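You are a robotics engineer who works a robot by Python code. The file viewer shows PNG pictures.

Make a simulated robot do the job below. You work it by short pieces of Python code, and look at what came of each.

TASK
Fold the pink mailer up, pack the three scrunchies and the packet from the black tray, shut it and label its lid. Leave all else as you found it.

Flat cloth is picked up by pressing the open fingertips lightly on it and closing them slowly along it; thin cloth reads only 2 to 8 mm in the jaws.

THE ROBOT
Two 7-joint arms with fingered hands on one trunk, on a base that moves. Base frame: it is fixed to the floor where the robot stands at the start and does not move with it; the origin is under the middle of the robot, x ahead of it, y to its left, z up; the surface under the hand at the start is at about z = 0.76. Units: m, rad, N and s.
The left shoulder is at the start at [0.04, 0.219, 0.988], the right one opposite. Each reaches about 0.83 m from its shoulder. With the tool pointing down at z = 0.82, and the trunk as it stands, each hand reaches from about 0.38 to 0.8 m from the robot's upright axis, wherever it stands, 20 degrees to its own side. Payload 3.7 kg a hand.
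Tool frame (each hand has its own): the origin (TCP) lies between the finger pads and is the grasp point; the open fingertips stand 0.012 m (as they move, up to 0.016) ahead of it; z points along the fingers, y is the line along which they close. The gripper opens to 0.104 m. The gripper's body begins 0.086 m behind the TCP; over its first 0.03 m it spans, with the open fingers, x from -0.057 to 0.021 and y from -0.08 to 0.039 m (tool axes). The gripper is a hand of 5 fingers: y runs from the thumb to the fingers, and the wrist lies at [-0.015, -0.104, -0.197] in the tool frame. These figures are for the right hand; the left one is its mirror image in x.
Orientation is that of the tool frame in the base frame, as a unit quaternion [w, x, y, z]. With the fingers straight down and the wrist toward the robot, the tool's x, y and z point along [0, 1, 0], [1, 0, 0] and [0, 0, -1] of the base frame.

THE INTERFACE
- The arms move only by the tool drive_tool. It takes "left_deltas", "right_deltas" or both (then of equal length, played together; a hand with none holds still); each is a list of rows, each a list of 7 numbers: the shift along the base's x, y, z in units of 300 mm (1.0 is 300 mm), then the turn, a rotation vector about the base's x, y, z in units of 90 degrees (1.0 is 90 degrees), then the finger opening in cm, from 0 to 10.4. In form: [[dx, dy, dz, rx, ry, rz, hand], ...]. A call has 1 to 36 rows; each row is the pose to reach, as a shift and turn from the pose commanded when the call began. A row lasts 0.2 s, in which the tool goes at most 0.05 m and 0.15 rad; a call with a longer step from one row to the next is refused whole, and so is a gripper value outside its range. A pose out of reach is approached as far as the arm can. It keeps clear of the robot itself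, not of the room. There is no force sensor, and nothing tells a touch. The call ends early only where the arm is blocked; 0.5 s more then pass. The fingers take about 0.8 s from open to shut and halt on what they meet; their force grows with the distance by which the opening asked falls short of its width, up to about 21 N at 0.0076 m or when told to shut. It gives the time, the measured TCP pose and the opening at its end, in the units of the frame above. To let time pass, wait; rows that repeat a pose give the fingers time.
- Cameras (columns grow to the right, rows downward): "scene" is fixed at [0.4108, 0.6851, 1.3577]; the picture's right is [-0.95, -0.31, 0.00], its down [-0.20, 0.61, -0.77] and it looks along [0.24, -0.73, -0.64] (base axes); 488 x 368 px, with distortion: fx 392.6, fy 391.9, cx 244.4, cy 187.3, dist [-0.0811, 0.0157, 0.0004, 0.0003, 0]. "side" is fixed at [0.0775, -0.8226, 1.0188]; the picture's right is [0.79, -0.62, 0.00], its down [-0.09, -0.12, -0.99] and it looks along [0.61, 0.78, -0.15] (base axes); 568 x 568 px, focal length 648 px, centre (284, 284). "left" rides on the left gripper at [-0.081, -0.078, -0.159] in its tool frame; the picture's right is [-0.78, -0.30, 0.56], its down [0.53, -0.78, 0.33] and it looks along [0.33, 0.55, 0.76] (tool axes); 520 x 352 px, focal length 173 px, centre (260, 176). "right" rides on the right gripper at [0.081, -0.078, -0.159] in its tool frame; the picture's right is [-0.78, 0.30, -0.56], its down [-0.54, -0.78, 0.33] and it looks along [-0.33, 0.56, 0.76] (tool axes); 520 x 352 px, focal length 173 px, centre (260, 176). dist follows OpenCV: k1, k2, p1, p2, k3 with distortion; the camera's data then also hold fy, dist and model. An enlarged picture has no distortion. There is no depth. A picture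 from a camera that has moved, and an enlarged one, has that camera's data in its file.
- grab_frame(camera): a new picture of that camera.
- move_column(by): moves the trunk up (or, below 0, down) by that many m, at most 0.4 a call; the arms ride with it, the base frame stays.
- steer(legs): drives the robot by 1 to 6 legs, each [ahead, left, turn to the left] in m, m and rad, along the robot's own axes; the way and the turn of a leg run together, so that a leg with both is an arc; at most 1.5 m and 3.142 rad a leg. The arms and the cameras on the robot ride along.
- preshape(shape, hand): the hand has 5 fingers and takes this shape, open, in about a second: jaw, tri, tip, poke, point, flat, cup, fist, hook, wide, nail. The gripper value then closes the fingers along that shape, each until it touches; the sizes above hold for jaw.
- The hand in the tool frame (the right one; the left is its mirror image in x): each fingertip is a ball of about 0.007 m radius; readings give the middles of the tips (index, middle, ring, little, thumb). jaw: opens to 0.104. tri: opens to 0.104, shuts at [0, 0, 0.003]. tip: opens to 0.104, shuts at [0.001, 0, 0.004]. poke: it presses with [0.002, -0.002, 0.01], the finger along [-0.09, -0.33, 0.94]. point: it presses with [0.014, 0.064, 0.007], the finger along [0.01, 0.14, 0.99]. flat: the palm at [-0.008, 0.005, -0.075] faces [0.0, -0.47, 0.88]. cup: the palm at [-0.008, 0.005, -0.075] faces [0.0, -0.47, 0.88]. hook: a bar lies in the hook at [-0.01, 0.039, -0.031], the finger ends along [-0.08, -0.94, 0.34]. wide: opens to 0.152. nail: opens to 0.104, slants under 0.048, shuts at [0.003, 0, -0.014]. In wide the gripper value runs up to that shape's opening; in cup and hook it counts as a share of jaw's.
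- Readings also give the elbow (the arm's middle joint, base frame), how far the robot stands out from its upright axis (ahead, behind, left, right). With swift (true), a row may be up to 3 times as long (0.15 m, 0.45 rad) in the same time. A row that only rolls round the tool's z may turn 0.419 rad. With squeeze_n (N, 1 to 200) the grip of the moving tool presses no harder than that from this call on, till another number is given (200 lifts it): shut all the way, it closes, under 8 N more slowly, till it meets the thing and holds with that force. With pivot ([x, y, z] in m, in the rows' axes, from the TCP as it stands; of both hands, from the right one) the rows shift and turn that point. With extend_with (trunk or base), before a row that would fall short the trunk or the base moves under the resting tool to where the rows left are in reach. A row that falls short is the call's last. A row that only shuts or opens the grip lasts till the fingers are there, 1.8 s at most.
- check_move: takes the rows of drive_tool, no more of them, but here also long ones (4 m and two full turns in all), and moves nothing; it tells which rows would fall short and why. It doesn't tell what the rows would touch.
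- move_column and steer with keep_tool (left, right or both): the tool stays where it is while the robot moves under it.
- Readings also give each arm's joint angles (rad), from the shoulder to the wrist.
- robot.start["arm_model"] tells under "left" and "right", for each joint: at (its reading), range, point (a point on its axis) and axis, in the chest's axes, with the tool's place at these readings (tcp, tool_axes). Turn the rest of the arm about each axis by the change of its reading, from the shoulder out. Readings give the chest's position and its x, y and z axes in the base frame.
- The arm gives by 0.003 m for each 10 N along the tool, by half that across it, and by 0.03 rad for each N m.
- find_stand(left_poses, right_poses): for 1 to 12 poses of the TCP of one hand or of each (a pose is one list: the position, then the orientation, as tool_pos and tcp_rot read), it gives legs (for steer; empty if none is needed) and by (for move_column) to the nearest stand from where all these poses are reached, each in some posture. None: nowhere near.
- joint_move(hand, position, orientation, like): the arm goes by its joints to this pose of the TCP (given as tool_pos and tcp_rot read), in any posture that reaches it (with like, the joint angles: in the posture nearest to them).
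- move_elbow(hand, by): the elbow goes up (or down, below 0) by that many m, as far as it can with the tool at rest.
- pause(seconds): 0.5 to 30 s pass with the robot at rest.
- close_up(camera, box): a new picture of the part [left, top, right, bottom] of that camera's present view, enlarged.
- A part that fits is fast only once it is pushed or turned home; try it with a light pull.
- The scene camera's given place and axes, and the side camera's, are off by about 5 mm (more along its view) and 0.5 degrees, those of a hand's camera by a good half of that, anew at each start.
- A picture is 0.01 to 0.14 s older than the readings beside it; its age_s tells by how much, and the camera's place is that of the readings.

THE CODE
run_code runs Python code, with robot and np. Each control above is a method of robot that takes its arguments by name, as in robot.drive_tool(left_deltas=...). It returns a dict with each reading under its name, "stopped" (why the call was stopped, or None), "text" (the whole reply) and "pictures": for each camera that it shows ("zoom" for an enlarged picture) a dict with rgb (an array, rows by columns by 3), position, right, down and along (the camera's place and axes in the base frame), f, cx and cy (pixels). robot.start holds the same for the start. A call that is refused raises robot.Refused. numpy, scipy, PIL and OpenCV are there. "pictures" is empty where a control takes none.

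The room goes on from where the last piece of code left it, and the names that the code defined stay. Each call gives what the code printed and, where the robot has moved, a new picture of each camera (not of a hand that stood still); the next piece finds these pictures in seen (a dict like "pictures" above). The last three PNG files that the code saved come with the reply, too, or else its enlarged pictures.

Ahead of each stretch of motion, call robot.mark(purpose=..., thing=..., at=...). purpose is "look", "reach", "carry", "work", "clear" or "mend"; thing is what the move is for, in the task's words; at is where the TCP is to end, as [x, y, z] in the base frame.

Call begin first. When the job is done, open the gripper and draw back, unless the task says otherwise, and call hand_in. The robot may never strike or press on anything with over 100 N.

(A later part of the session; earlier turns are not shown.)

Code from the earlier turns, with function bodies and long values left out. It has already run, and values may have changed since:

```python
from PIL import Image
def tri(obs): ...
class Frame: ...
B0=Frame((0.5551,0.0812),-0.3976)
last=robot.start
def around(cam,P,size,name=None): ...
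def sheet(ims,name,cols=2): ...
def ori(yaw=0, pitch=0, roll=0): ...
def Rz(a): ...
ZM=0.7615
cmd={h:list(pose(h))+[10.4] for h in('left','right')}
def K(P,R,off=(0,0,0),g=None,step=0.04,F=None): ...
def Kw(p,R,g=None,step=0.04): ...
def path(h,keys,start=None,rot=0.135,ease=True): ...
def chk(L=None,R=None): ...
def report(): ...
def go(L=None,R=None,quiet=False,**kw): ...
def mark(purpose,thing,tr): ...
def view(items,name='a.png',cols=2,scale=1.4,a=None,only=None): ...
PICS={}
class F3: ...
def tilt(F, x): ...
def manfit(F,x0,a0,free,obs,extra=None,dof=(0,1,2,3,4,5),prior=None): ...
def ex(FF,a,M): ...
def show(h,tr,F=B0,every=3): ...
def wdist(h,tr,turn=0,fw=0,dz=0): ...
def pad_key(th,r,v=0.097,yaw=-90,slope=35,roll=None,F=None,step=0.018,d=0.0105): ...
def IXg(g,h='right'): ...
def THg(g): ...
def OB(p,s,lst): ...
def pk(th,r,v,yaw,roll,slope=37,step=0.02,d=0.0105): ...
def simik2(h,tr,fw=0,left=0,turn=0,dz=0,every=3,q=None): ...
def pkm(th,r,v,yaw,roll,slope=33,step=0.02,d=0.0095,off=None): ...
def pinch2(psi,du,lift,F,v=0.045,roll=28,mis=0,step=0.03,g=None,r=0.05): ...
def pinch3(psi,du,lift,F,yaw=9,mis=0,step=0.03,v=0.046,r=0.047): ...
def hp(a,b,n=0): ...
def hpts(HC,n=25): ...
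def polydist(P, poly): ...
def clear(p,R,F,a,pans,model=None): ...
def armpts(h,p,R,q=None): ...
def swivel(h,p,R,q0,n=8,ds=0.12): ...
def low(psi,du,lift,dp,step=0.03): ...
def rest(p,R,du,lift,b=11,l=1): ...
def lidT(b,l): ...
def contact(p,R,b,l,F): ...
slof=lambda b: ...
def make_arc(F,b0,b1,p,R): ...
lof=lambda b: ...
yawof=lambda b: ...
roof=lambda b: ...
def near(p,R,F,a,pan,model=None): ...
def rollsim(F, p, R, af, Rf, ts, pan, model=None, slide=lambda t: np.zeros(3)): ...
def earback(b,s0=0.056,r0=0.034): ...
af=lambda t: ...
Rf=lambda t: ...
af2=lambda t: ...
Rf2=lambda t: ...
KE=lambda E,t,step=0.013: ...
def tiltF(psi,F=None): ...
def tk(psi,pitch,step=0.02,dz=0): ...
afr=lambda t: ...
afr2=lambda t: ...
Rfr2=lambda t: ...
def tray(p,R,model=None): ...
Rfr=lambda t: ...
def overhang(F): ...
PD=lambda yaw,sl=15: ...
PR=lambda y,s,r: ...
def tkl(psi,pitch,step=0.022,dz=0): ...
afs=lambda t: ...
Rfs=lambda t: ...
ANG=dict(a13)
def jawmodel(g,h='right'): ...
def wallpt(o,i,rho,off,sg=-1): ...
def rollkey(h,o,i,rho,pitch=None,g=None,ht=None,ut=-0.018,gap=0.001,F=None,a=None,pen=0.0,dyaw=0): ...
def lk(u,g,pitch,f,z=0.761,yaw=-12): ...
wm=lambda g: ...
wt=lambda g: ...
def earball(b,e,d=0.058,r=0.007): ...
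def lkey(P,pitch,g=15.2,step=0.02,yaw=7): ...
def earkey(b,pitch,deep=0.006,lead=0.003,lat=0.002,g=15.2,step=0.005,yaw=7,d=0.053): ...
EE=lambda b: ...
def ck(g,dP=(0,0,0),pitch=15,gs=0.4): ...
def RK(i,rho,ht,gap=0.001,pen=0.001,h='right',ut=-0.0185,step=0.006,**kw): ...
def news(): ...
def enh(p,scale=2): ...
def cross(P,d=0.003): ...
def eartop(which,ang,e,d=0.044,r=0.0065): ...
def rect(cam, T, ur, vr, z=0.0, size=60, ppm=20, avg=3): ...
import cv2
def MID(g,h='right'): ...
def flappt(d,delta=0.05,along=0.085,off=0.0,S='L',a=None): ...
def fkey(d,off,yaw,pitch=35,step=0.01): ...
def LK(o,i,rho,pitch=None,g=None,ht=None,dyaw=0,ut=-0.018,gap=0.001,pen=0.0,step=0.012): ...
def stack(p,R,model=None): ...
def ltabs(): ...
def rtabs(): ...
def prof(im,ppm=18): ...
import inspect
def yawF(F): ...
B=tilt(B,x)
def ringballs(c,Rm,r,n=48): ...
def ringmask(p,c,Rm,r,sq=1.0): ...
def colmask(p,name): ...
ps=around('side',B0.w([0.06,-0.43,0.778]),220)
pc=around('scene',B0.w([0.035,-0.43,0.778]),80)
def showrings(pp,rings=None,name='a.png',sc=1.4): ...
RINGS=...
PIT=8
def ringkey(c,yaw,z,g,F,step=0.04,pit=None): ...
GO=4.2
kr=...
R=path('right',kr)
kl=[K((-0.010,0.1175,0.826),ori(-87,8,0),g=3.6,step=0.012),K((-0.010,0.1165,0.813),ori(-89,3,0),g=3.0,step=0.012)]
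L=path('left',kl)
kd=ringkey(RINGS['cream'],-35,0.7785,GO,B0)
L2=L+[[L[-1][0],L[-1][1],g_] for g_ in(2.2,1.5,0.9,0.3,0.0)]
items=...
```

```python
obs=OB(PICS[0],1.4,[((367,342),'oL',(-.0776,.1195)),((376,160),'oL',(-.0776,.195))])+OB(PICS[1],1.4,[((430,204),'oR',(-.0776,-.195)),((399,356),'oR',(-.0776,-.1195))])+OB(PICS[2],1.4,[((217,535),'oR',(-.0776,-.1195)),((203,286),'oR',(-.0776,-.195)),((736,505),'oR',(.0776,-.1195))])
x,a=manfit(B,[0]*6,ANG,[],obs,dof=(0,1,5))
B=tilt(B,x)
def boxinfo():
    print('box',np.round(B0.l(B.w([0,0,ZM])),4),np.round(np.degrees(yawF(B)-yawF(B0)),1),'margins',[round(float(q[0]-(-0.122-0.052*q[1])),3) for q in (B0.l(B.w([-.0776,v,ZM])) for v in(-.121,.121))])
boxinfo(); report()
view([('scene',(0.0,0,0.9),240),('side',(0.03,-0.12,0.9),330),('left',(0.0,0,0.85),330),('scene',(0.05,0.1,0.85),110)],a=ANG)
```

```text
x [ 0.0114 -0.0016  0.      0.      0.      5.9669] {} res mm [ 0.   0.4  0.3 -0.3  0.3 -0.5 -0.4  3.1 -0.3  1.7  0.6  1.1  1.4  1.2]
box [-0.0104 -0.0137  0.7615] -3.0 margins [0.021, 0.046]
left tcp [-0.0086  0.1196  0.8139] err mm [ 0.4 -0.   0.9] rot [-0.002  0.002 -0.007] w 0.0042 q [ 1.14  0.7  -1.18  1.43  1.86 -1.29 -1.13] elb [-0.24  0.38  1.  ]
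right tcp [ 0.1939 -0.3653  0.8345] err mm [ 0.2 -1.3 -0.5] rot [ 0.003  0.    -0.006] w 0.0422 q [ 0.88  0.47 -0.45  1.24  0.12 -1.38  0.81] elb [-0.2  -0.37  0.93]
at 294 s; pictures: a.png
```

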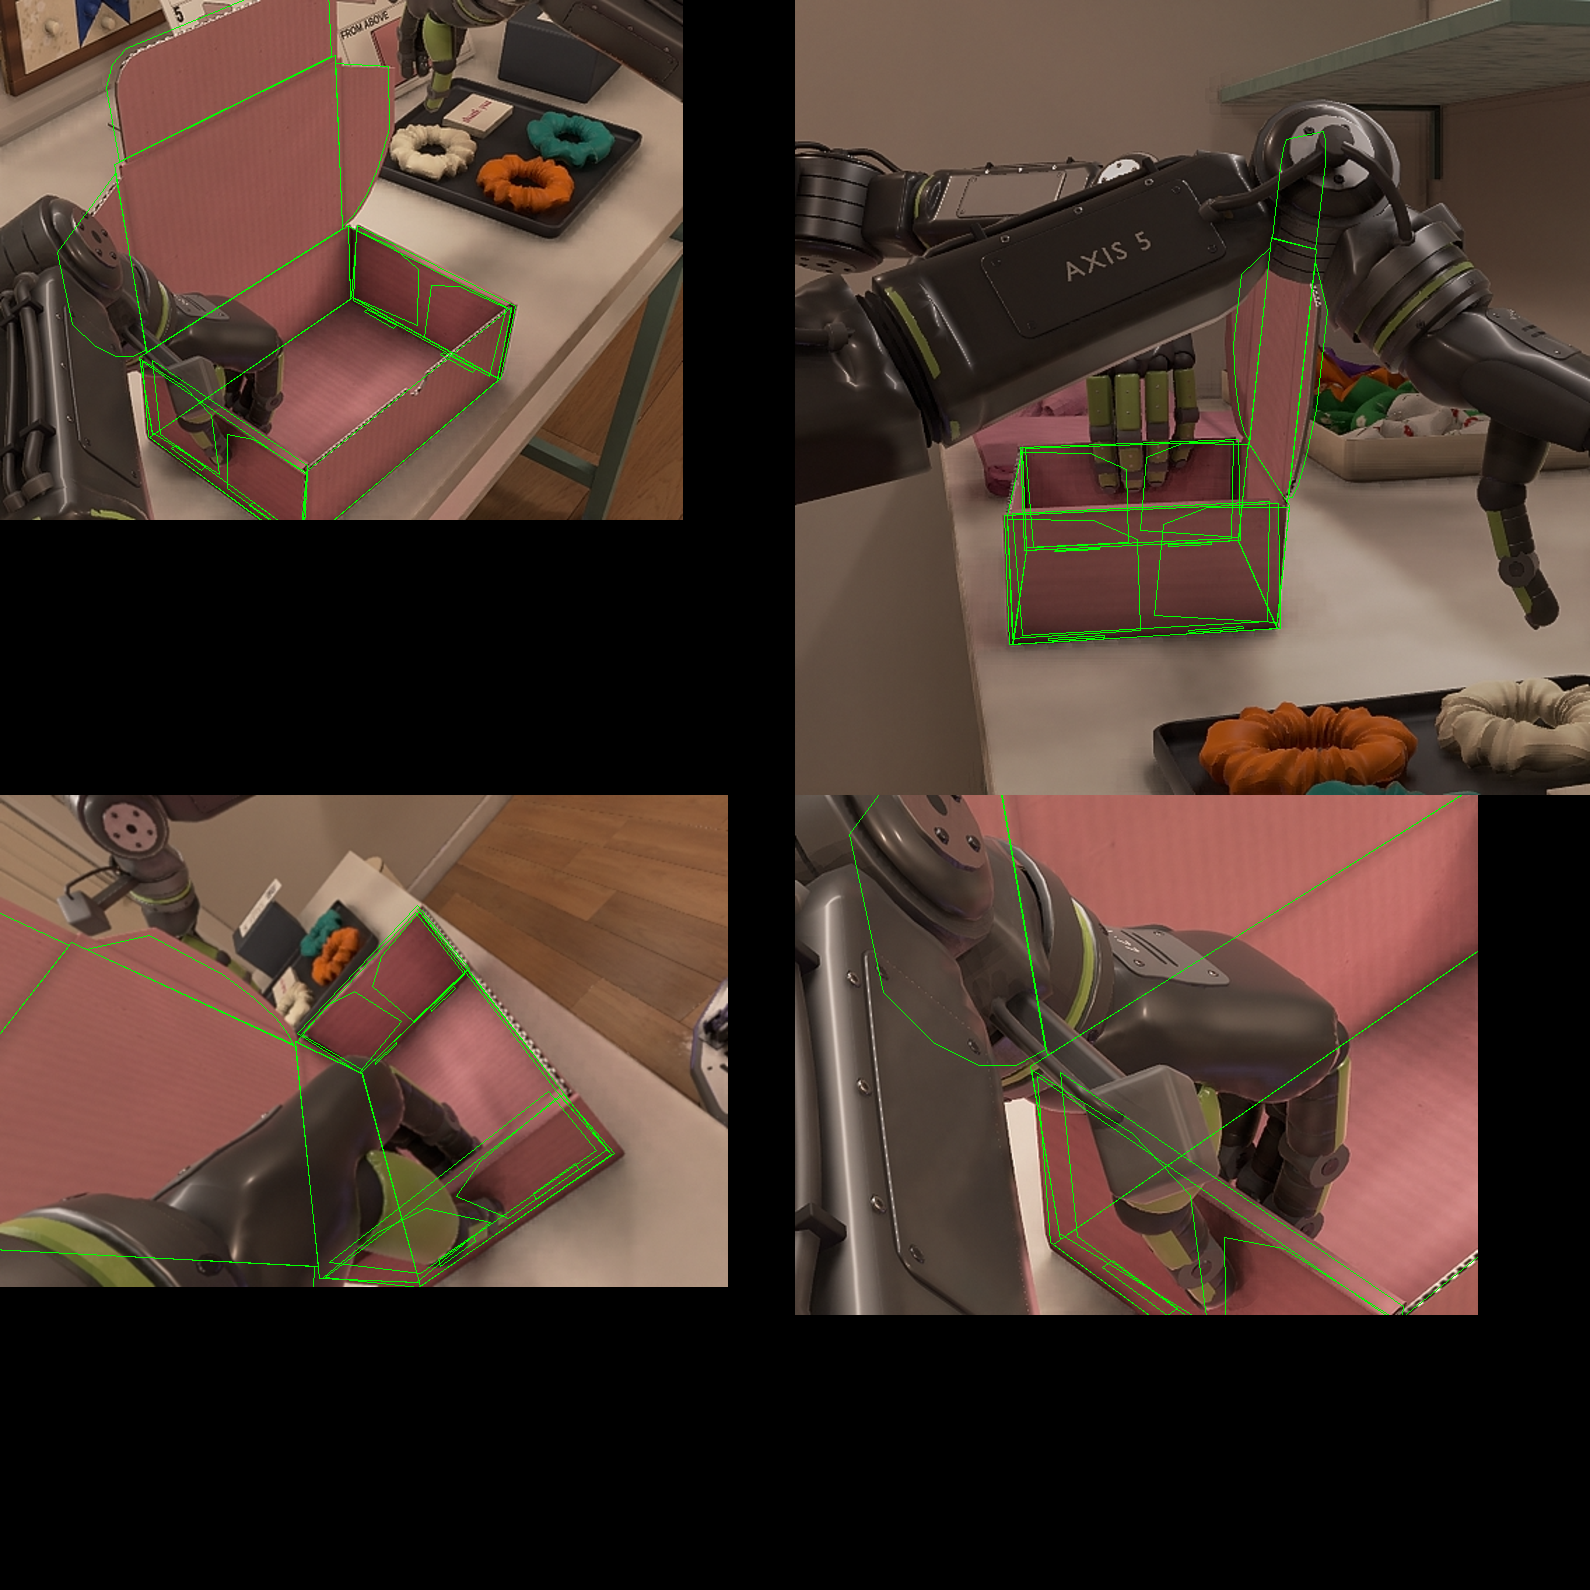

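```python
Bp=B
c=B.w([-0.0086,0.1165,0]); dth=2.5
R3=Rz(dth); o2=c+R3@(B.w([0,0,0])-c)+B.R@np.array([0.005,0,0])
Bn=Frame(o2[:2],yawF(B)+np.radians(dth))
pl=B.l(cmd['left'][0]); Rl_=B.R.T@cmd['left'][1]
L=[]
for s in(0.3,0.75,1.0):
    F=Frame(B.w([0,0,0])[:2]*(1-s)+o2[:2]*s,yawF(B)+np.radians(dth*s)); L.append([F.w(pl),F.R@Rl_,0.0])
L+=[[L[-1][0],L[-1][1],g_] for g_ in(1.2,2.4,3.2)]
RLw=ori(5,0,-48)
kl=[K((-0.012,0.120,0.862),ori(-93,3,0),g=3.4,step=0.025,F=Bn),K((-0.012,0.185,0.895),ori(-72,0,-10),g=5,F=Bn),K((0.01,0.235,0.905),ori(-35,0,-30),g=8,F=Bn),K((0.100,0.225,0.905),RLw,IXg(10.4,'left'),g=10.4,F=Bn)]
L+=path('left',kl,start=L[-1])
aa=dict(ANG,dL=20)
for p,Rr,gg in L[5::2]+[L[-1]]: print(np.round(Bn.l(p),3),round(gg,1),clear(p,Rr,Bn,aa,['oL','iL','l','dL'],jawmodel(gg,'left')),stack(p,Rr,jawmodel(gg,'left')))
q=simik2('left',L)
kd=ringkey(RINGS['cream'],-35,0.7785,GO,B0,step=0.022)
R=path('right',[kd]); R+=[[R[-1][0],R[-1][1],g_] for g_ in(3.2,2.4,1.6,0.8,0.8)]
r=chk(L=L,R=R)
```

```text
[-0.009  0.12   0.813] 3.2 {'oL': (13.7, 'ix'), 'iL': (7.5, 'ix'), 'l': (43.5, 'lit2'), 'dL': (26.5, 'wrist'), 'table': (41.2, 'th')} 134.7
[-0.012  0.12   0.854] 3.4 {'oL': (18.6, 'th'), 'iL': (14.2, 'ix'), 'l': (50.1, 'lit2'), 'dL': (38.0, 'palm'), 'table': (82.5, 'th')} 155.5
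[-0.013  0.15   0.884] 4.2 {'oL': (34.4, 'mid'), 'iL': (35.4, 'mid'), 'l': (45.9, 'lit3'), 'dL': (32.1, 'palm'), 'table': (112.5, 'th')} 143.8
[-0.01   0.192  0.897] 5.3 {'oL': (61.3, 'ix'), 'iL': (64.9, 'ix'), 'l': (61.8, 'lit3'), 'dL': (9.4, 'lit3'), 'table': (123.8, 'mid')} 122.4
[-0.003  0.216  0.902] 6.4 {'oL': (79.9, 'ix'), 'iL': (84.3, 'ix'), 'l': (81.0, 'mid3'), 'dL': (19.7, 'ring3'), 'table': (126.8, 'ring')} 114.5
[0.006 0.232 0.905] 7.5 {'oL': (94.6, 'ix'), 'iL': (99.4, 'ix'), 'l': (92.4, 'ix3'), 'dL': (29.1, 'ix3'), 'table': (125.8, 'ring')} 112.8
[0.016 0.237 0.905] 8.5 {'oL': (103.9, 'ix'), 'iL': (108.8, 'ix'), 'l': (96.9, 'ix'), 'dL': (32.7, 'ix'), 'table': (123.5, 'ring')} 111.5
[0.026 0.237 0.905] 9.3 {'oL': (112.4, 'ix'), 'iL': (117.6, 'ix'), 'l': (101.4, 'ix'), 'dL': (40.1, 'ix'), 'table': (121.3, 'ring')} 103.1
[0.038 0.23  0.903] 10.2 {'oL': (115.6, 'th'), 'iL': (121.0, 'th'), 'l': (106.4, 'ix'), 'dL': (51.0, 'ix'), 'table': (116.9, 'ring')} 95.3
[0.041 0.226 0.903] 10.4 {'oL': (109.2, 'th'), 'iL': (114.5, 'th'), 'l': (107.2, 'ix'), 'dL': (53.6, 'ix'), 'table': (115.2, 'ring')} 93.2
0 [ 1.13  0.7  -1.18  1.43  1.85 -1.27 -1.12] err 0.000 0.00 elb [-0.23  0.38  1.  ] wr [0.02 0.22 1.  ] d 0.487
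3 [ 1.13  0.69 -1.17  1.43  1.83 -1.26 -1.09] err 0.000 0.00 elb [-0.23  0.38  1.  ] wr [0.02 0.22 1.  ] d 0.487
6 [ 1.15  0.7  -1.15  1.46  1.83 -1.28 -1.05] err 0.000 0.00 elb [-0.23  0.38  1.  ] wr [0.01 0.22 1.02] d 0.482
9 [ 1.23  0.8  -1.12  1.52  1.86 -1.33 -0.79] err 0.000 0.00 elb [-0.24  0.41  1.03] wr [0.01 0.25 1.08] d 0.470
12 [ 1.22  0.92 -1.09  1.47  1.92 -1.32 -0.54] err 0.000 0.00 elb [-0.26  0.43  1.04] wr [0.   0.32 1.08] d 0.480
15 [ 1.17  1.   -1.05  1.43  1.96 -1.22 -0.28] err 0.000 0.00 elb [-0.28  0.45  1.04] wr [-0.01  0.37  1.07] d 0.487
18 [ 1.07  1.09 -1.02  1.52  1.96 -0.97  0.04] err 0.000 0.00 elb [-0.31  0.47  1.03] wr [-0.03  0.38  1.05] d 0.470
21 [ 1.    1.18 -1.06  1.69  1.78 -0.64  0.54] err 0.000 0.00 elb [-0.34  0.48  1.03] wr [-0.07  0.37  1.03] d 0.435
22 [ 1.    1.19 -1.08  1.73  1.69 -0.58  0.68] err 0.000 0.00 elb [-0.34  0.48  1.03] wr [-0.07  0.36  1.02] d 0.427
23 rows; every row is in reach
left fingertips at the last pose, as now bent (base frame): [[0.683, 0.25, 0.906], [0.685, 0.262, 0.893], [0.689, 0.275, 0.884], [0.693, 0.295, 0.881], [0.665, 0.261, 0.903]]
right fingertips at the last pose, as now bent (base frame): [[0.577, -0.361, 0.778], [0.563, -0.37, 0.778], [0.549, -0.38, 0.781], [0.535, -0.387, 0.794], [0.542, -0.316, 0.771]]
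at 294 s; pictures: scene, side
```

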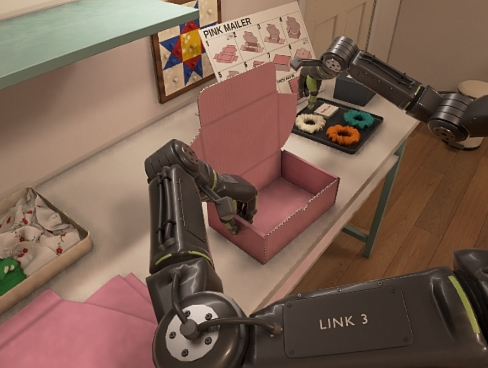

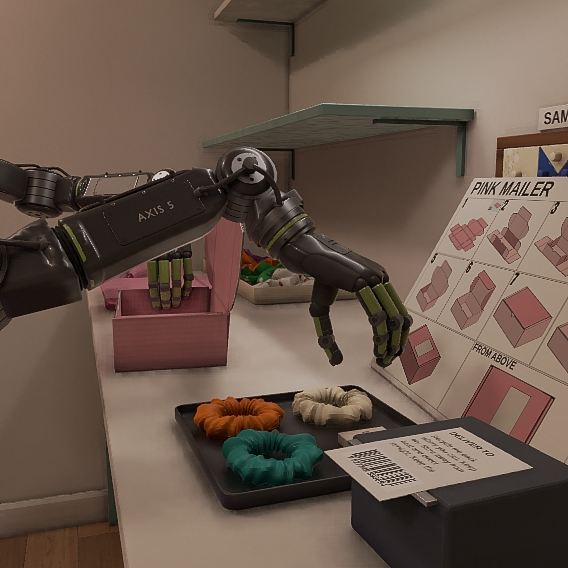

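```python
L=L[:6]
kl=[K((-0.014,0.120,0.862),ori(-93,3,0),g=3.4,step=0.025,F=Bn),K((-0.022,0.188,0.895),ori(-74,0,-10),g=5,F=Bn),K((0.004,0.237,0.905),ori(-35,0,-30),g=8,F=Bn),K((0.100,0.225,0.905),RLw,IXg(10.4,'left'),g=10.4,F=Bn)]
L+=path('left',kl,start=L[-1])
mark('reach','cream scrunchie',R)
go(L=L,R=R,squeeze_n=8)
B=Bn
print(last['right_fingertips'])
items=[('scene',(-0.076,0.118,0.80),100),('scene',(-0.03,-0.118,0.80),110),('side',(0,-0.12,0.80),170),('left',(0,0.0,0.81),260)]
view(items,a=ANG,only=['oL','iL','f','b','oR','iR','floor'],cols=2)
showrings([around('right',B0.w([0.14,-0.385,0.775]),200),around('scene',B0.w([0.12,-0.40,0.778]),70)],name='b.png')
```

```text
>> left joints allow a turn about the tool's z of: [2.094, -2.618]
  >> right joints allow a turn about the tool's z of: [0.873, -1.571]
left tcp [0.0399 0.229  0.9048] err mm [-1.1  0.4  1.9] rot [-0.005 -0.004 -0.007] w 0.0973 q [ 1.09  1.2  -1.2   1.73  1.74 -0.54  0.66] elb [-0.36  0.48  1.04]
right tcp [ 0.1957 -0.3645  0.78  ] err mm [ 1.9 -0.5  1.5] rot [ 0.003  0.    -0.002] w 0.0092 q [ 0.81  0.44 -0.46  1.16  0.07 -1.25  0.85] elb [-0.21 -0.37  0.91]
[[0.0063, 0.0123, 0.0034], [-0.0108, 0.012, 0.0044], [-0.0279, 0.0068, 0.0001], [-0.0419, 0.0071, -0.0112], [0.0003, -0.0109, 0.0035]]
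at 310 s; pictures: scene, right, left, side, a.png, b.png
```

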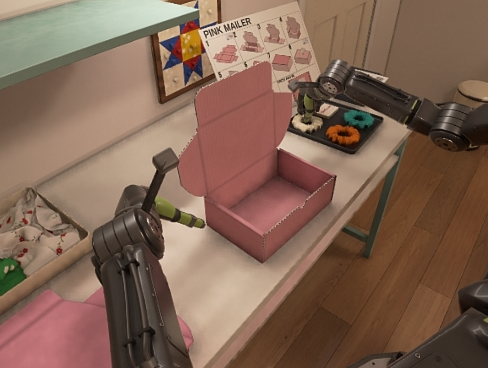

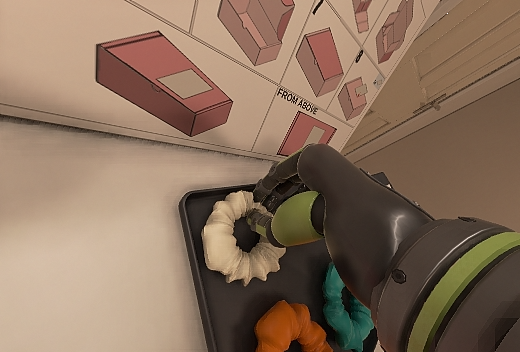

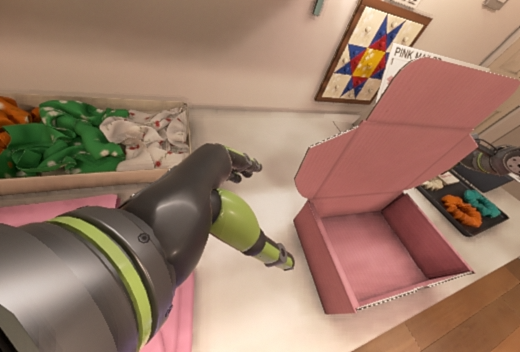

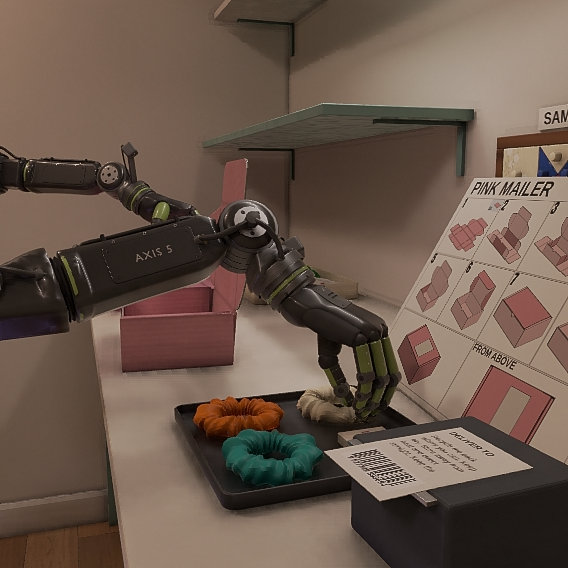

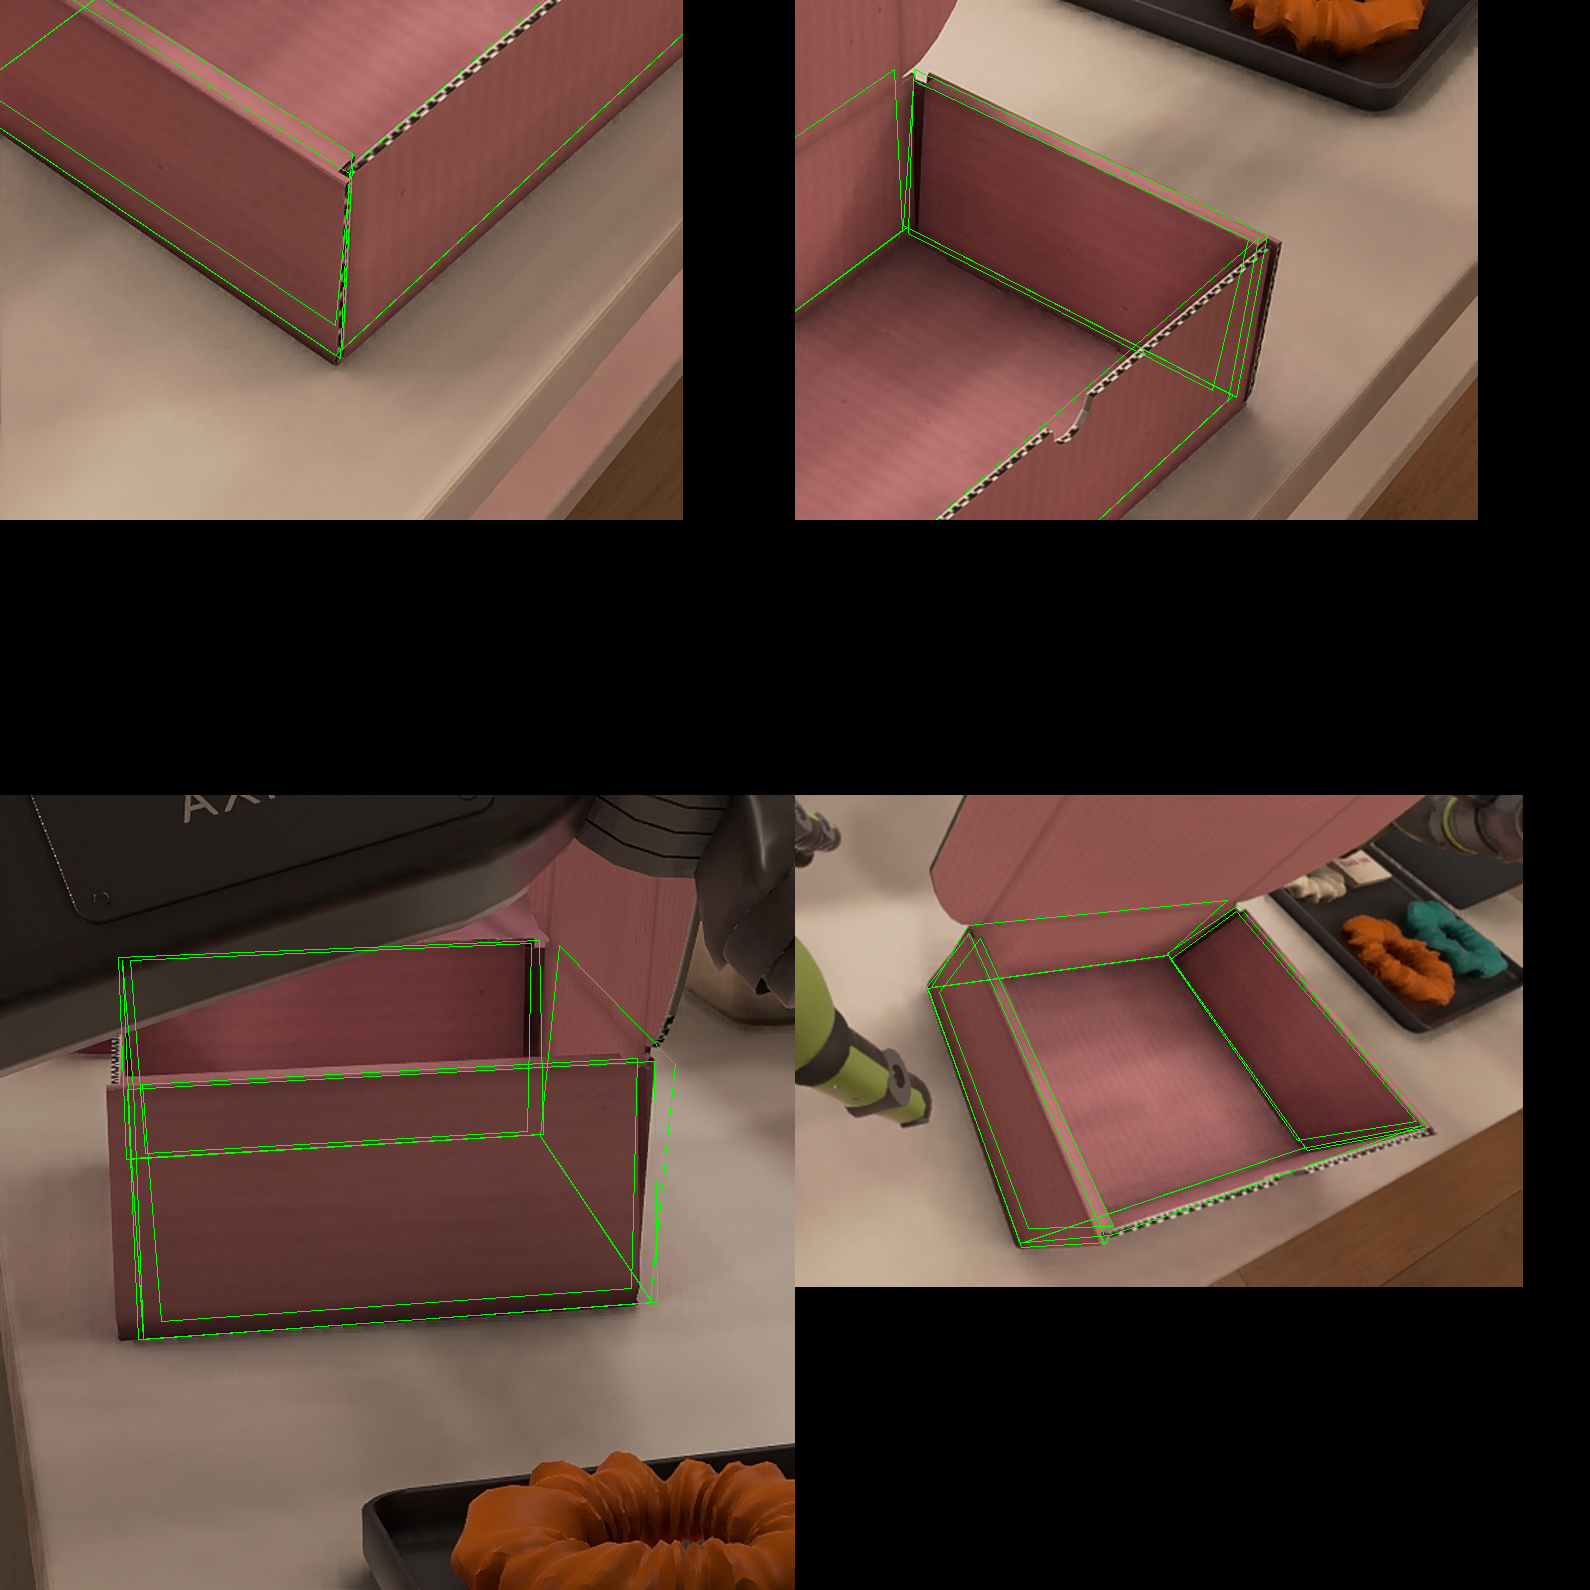

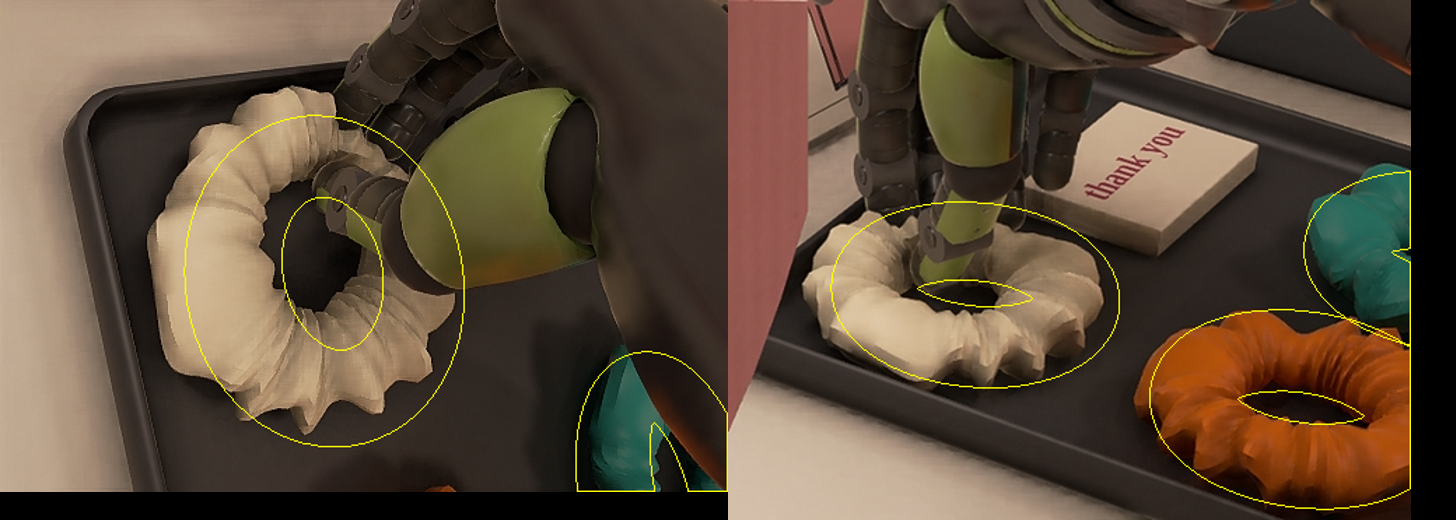

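```python
obs=OB(PICS[0],1.4,[((338,362),'oL',(-.0776,.1195)),((346,180),'oL',(-.0776,.195))])+OB(PICS[1],1.4,[((483,244),'oR',(-.0776,-.195)),((453,398),'oR',(-.0776,-.1195))])+OB(PICS[2],1.4,[((119,540),'oR',(-.0776,-.1195)),((107,292),'oR',(-.0776,-.195)),((637,508),'oR',(.0776,-.1195))])
x,a=manfit(B,[0]*6,ANG,[],obs,dof=(0,1,5))
B=tilt(B,x); boxinfo()
def putkey(c,yaw,z,g=None,step=0.04,pit=None,dx=0.0):
    R=ori(yaw,PIT if pit is None else pit,0); d=np.array([np.cos(np.radians(yaw)),np.sin(np.radians(yaw)),0]); xl=np.array([-d[1],d[0],0])
    return K(np.array([c[0],c[1],z])+0.031*d-dx*xl,R,g=g,step=step)
for yaw in(0,10,20):
  for cc in((-0.010,0.046),(-0.010,-0.046)):
    k=putkey(cc,yaw,0.7805,dx=0.003)
    print(yaw,cc,clear(k['p'],k['R'],B,ANG,['iL','iR','b','f','l','dL','dR'],jawmodel(3.2)))
```

```text
x [-0.003  -0.0001  0.      0.      0.     -1.1777] {} res mm [ 0.1  0.1  0.5 -0.5  0.3  0.  -0.3  2.9  0.1  1.4  0.5  0.6  1.2  0.6]
box [-0.0033 -0.0138  0.7615] -1.6 margins [0.031, 0.05]
0 (-0.01, 0.046) {'iL': (50.7, 'th3'), 'iR': (101.3, 'palm'), 'b': (9.3, 'mid3'), 'f': (28.1, 'th3'), 'l': (18.0, 'mid3'), 'dL': (56.6, 'ix3'), 'dR': (102.8, 'lit3'), 'table': (6.7, 'th')}
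0 (-0.01, -0.046) {'iL': (100.0, 'cam'), 'iR': (10.5, 'lit3'), 'b': (9.3, 'mid3'), 'f': (28.1, 'th3'), 'l': (18.0, 'mid3'), 'dL': (142.0, 'palm'), 'dR': (24.2, 'lit3'), 'table': (6.7, 'th')}
10 (-0.01, 0.046) {'iL': (41.1, 'ix3'), 'iR': (109.9, 'palm'), 'b': (6.6, 'ring3'), 'f': (28.3, 'th3'), 'l': (12.0, 'lit3'), 'dL': (47.5, 'ix3'), 'dR': (110.4, 'palm'), 'table': (6.7, 'th')}
10 (-0.01, -0.046) {'iL': (110.1, 'cam'), 'iR': (21.6, 'lit3'), 'b': (6.6, 'ring3'), 'f': (28.3, 'th3'), 'l': (12.0, 'lit3'), 'dL': (133.3, 'ix3'), 'dR': (27.3, 'lit3'), 'table': (6.7, 'th')}
20 (-0.01, 0.046) {'iL': (29.3, 'ix3'), 'iR': (108.3, 'wrist'), 'b': (4.1, 'lit3'), 'f': (29.2, 'th3'), 'l': (7.8, 'lit3'), 'dL': (40.9, 'ix3'), 'dR': (118.3, 'palm'), 'table': (6.7, 'th')}
20 (-0.01, -0.046) {'iL': (121.3, 'ix3'), 'iR': (33.2, 'palm'), 'b': (4.1, 'lit3'), 'f': (29.2, 'th3'), 'l': (7.8, 'lit3'), 'dL': (123.1, 'ix3'), 'dR': (35.5, 'lit3'), 'table': (6.7, 'th')}
at 310 s; pictures: none, as the robot has not moved
```

```python
def carrykeys(c,yaw_t,tgt,ztop=0.895):
    p0=B0.l(cmd['right'][0]); R0=cmd['right'][1]
    k1=Kw(cmd['right'][0]+B0.R@np.array([-0.004,0.002,0.04]),R0,step=0.025)
    k2=K((min(p0[0],0.055)*0.6+0.01,-0.285,ztop),ori(yaw_t*0.55,PIT,0),F=B0,step=0.045)
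    k3=K((0.012,-0.15,ztop+0.003),ori(yaw_t*0.15,PIT+1,0),step=0.045)
    return [k1,k2,k3]
ks=carrykeys(None,-35,None)+[K((0.017,0.005,0.892),ori(0,10,0),step=0.045),putkey((-0.011,0.046),0,0.868,dx=0.003,pit=10,step=0.035)]
R=path('right',ks)
for p,Rr,gg in R[::2]+[R[-1]]: print(np.round(B.l(p),3),clear(p,Rr,B,ANG,['oR','l','dR','dL','t'],jawmodel(1.5)))
mark('carry','cream scrunchie',R)
go(R=R)
view([('scene',(0,0.04,0.85),110),('left',(0,0.04,0.85),220)],a=ANG,only=['oL','iL','f','b','oR','iR','floor'])
```

```text
[ 0.178 -0.368  0.791] {'oR': (149.0, 'cam'), 'l': (109.5, 'cam'), 'dR': (49.1, 'cam'), 'dL': (325.5, 'cam'), 't': (117.2, 'cam'), 'table': (18.2, 'th')}
[ 0.166 -0.362  0.833] {'oR': (171.4, 'cam'), 'l': (102.3, 'cam'), 'dR': (50.0, 'cam'), 'dL': (320.7, 'cam'), 't': (106.3, 'cam'), 'table': (60.0, 'th')}
[ 0.104 -0.323  0.875] {'oR': (181.4, 'th3'), 'l': (99.7, 'cam'), 'dR': (73.0, 'cam'), 'dL': (300.1, 'cam'), 't': (98.4, 'cam'), 'table': (102.8, 'th')}
[ 0.051 -0.262  0.895] {'oR': (138.1, 'th2'), 'l': (123.8, 'cam'), 'dR': (78.7, 'palm'), 'dL': (278.5, 'cam'), 't': (119.1, 'cam'), 'table': (122.7, 'th')}
[ 0.024 -0.189  0.898] {'oR': (77.8, 'th'), 'l': (76.4, 'ix3'), 'dR': (28.7, 'ix3'), 'dL': (248.2, 'cam'), 't': (84.1, 'palm'), 'table': (124.8, 'th')}
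[ 0.007 -0.113  0.898] {'oR': (46.7, 'th'), 'l': (43.2, 'ix3'), 'dR': (43.2, 'ix3'), 'dL': (213.7, 'palm'), 't': (62.0, 'ix3'), 'table': (124.7, 'th')}
[ 0.013 -0.031  0.895] {'oR': (76.7, 'ring'), 'l': (36.7, 'mid3'), 'dR': (53.4, 'lit3'), 'dL': (132.7, 'ix3'), 't': (55.9, 'mid3'), 'table': (121.7, 'th')}
[0.019 0.03  0.879] {'oR': (113.4, 'lit'), 'l': (28.9, 'mid3'), 'dR': (96.2, 'lit3'), 'dL': (72.5, 'ix3'), 't': (55.0, 'mid3'), 'table': (106.2, 'th')}
[0.02  0.043 0.868] {'oR': (120.1, 'lit'), 'l': (26.3, 'mid3'), 'dR': (106.8, 'lit3'), 'dL': (60.3, 'ix3'), 't': (57.8, 'palm'), 'table': (94.8, 'th')}
  >> right joints allow a turn about the tool's z of: [0.524, -2.967]
left tcp [0.0381 0.2282 0.9046] err mm [-1.   0.8  1.7] rot [-0.006 -0.004 -0.008] w 0.0973 q [ 1.09  1.2  -1.2   1.73  1.74 -0.54  0.66] elb [-0.35  0.49  1.04]
right tcp [0.0206 0.043  0.8668] err mm [ 0.6 -0.  -1.2] rot [ 0.002 -0.    -0.006] w 0.0092 q [ 0.95  0.04 -1.05  1.7   0.12 -1.75  1.09] elb [-0.19 -0.23  0.92]
at 315 s; pictures: scene, right, side, a.png
```

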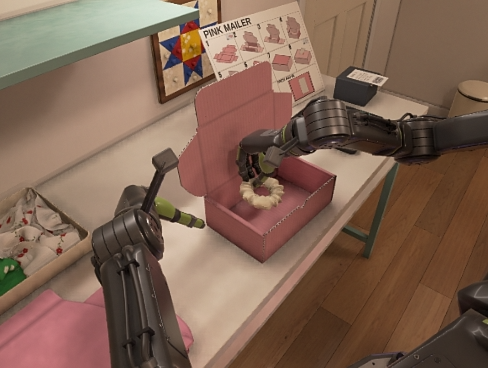

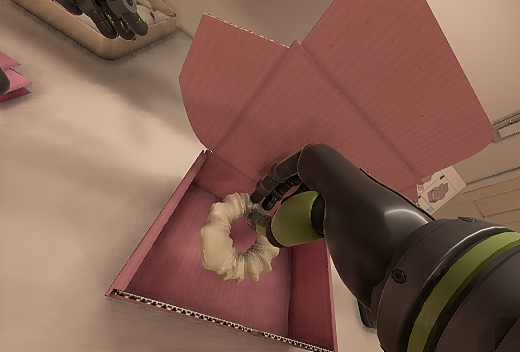

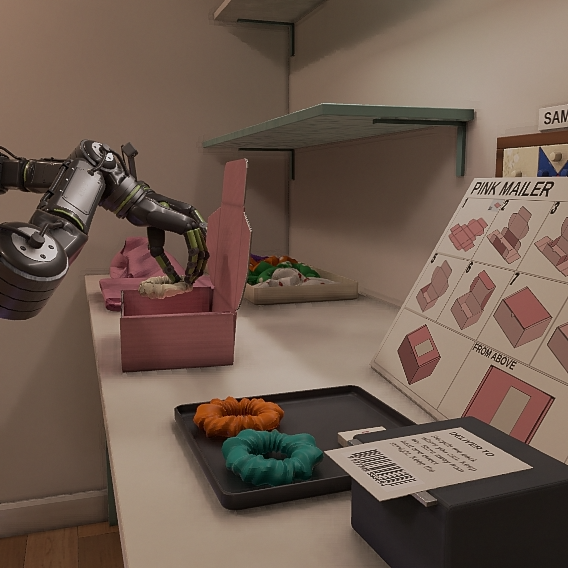

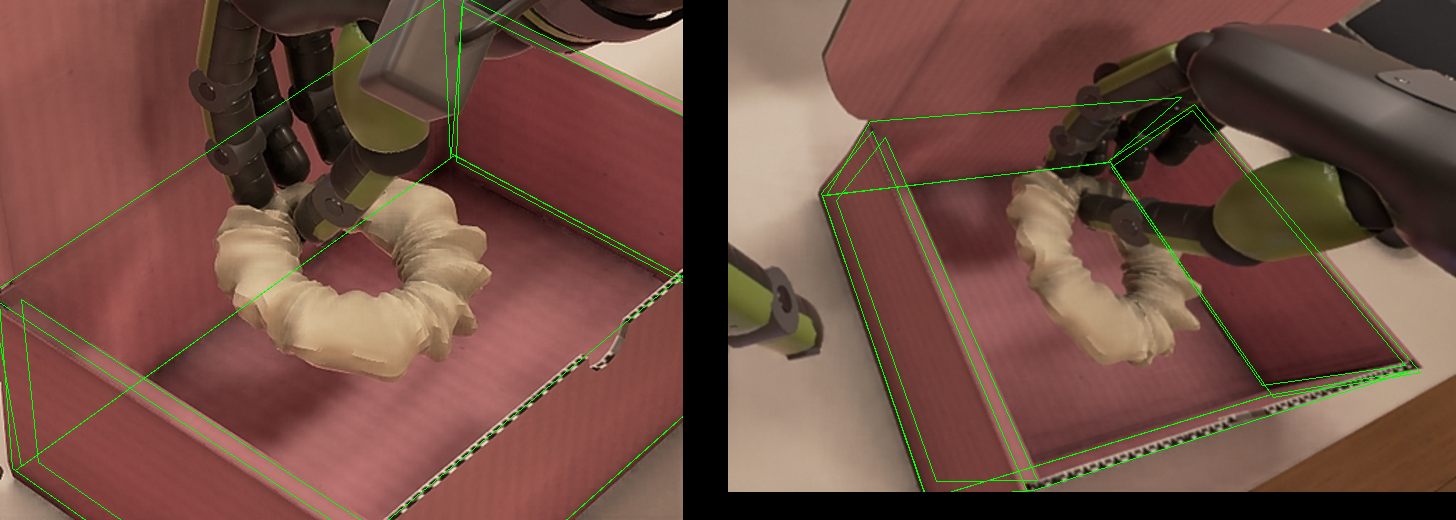

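```python
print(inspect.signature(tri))
try:
    c=tri([(PICS[0],np.array([352,268])/1.4),(PICS[1],np.array([377,262])/1.4)]); print('ring centre',B.l(c if len(np.shape(c))==1 else c[0]))
except Exception as e: print(e)
RINGS['orange'][:2]=(0.033,-0.381)
R1=path('right',[putkey((-0.011,0.046),0,0.783,dx=0.003,pit=10,step=0.028)])
R1+=[[R1[-1][0],R1[-1][1],3.2]]
def backkeys(tgt,yaw,z0=0.872,zt=0.835,g=GO):
    return [K((0.014,tgt[1]*0+B.l(R1[-1][0])[1]-0.004,z0-0.012),ori(0,10,0),g=3.4,step=0.035),K((0.004,-0.15,z0+0.004),ori(yaw*0.3,PIT,0),g=g,step=0.047),K((0.025,-0.28,z0-0.004),ori(yaw*0.7,PIT,0),F=B0,step=0.047),ringkey(tgt,yaw,zt,g,B0,step=0.04)]
R2=path('right',backkeys(RINGS['orange'],-15,zt=0.825),start=R1[-1])
for p,Rr,gg in [R1[-1]]+R2[::2]+[R2[-1]]: print(np.round(B.l(p),3),round(gg,1),clear(p,Rr,B,ANG,['oR','iR','b','f','l','dR'],jawmodel(gg)))
r=chk(R=R1+R2)
```

```text
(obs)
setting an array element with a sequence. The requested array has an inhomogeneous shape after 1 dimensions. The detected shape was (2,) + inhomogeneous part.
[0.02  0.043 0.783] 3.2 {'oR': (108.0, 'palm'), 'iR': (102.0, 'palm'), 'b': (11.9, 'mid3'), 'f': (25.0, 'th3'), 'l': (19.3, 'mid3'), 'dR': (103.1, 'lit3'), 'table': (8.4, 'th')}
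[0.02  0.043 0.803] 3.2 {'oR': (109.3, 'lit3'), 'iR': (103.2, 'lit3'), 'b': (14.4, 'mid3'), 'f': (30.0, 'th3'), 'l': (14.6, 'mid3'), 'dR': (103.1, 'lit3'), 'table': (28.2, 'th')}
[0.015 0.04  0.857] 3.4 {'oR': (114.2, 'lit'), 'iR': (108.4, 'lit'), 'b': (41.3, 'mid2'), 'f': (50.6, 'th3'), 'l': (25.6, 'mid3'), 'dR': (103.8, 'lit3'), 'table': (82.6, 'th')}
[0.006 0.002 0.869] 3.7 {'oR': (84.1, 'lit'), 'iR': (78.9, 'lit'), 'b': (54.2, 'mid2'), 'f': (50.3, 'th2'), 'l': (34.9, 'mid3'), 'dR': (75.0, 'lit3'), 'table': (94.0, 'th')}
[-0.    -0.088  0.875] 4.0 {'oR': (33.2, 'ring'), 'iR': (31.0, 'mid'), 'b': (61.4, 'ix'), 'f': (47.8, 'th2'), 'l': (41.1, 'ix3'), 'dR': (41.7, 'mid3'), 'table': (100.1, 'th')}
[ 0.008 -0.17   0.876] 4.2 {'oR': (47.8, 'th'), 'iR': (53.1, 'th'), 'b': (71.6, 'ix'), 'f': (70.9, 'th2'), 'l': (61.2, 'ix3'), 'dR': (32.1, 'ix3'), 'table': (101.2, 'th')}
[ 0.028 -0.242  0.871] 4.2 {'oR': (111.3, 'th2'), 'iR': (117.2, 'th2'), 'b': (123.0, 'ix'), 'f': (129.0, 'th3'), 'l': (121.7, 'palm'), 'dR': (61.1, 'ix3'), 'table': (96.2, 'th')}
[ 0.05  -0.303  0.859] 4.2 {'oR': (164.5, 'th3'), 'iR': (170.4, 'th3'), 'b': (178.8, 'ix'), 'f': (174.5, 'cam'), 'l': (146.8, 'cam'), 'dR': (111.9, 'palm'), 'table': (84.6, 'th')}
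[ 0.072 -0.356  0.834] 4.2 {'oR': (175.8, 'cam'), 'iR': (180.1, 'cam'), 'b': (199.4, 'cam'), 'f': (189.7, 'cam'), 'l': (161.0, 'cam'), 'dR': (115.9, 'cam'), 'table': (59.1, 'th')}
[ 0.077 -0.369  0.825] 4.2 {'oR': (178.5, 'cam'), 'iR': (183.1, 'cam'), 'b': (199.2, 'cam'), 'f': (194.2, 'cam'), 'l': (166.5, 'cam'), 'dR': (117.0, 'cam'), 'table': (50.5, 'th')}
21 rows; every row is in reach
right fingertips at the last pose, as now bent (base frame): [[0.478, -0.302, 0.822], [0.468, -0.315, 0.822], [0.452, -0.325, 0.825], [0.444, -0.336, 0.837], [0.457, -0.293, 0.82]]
at 317 s; pictures: scene, side
```

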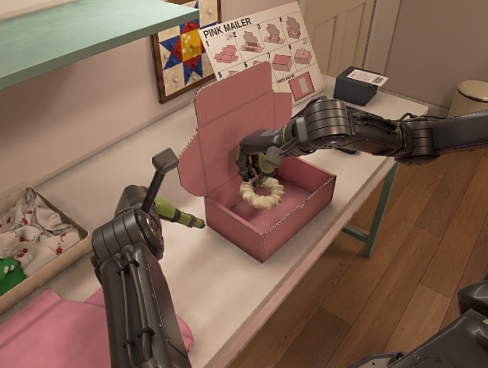

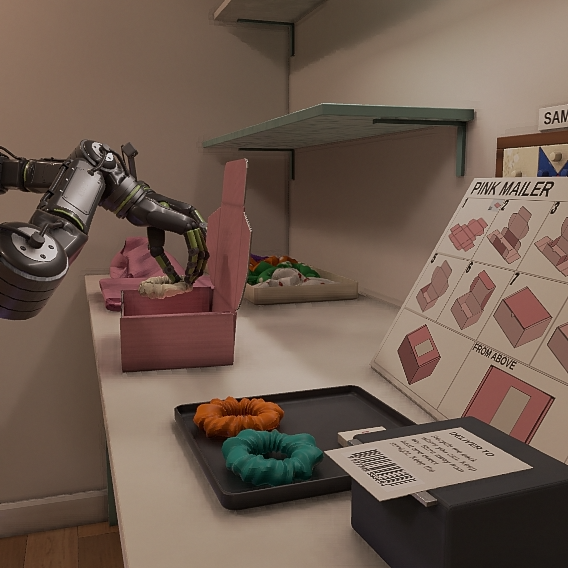

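```python
mark('carry','cream scrunchie',R1)
go(R=R1,quiet=True)
R2=path('right',backkeys(RINGS['orange'],-15,zt=0.815)+[ringkey(RINGS['orange'],-15,0.7785,GO,B0,step=0.02)])
R2+=[[R2[-1][0],R2[-1][1],0.6]]
mark('reach','orange scrunchie',R2)
go(R=R2)
print(last['right_fingertips'])
view([('scene',(0,0.0,0.79),130),('left',(0,0.0,0.79),220)],a=ANG,only=['oL','iL','f','b','oR','iR','floor'])
showrings([around('right',B0.w([0.04,-0.385,0.775]),200),around('scene',B0.w([0.04,-0.40,0.778]),70)],name='b.png')
```

```text
>> right joints allow a turn about the tool's z of: [0.873, -2.793]
  >> right joints allow a turn about the tool's z of: [2.618, -2.269]
left tcp [0.0381 0.2276 0.9048] err mm [-1.   0.2  1.9] rot [-0.006 -0.004 -0.008] w 0.0973 q [ 1.09  1.2  -1.2   1.72  1.75 -0.54  0.65] elb [-0.35  0.49  1.04]
right tcp [ 0.0776 -0.3714  0.7779] err mm [ 0.2 -2.2 -0.6] rot [0.004 0.001 0.   ] w 0.0093 q [ 0.56  0.89 -0.59  1.69  0.47 -1.13  0.82] elb [-0.32 -0.48  0.93]
[[0.0061, 0.0099, 0.0044], [-0.0113, 0.0102, 0.0042], [-0.0272, 0.0049, 0.0011], [-0.0429, 0.0074, -0.0119], [0.0013, -0.0124, 0.0033]]
at 327 s; pictures: scene, right, side, a.png, b.png
```

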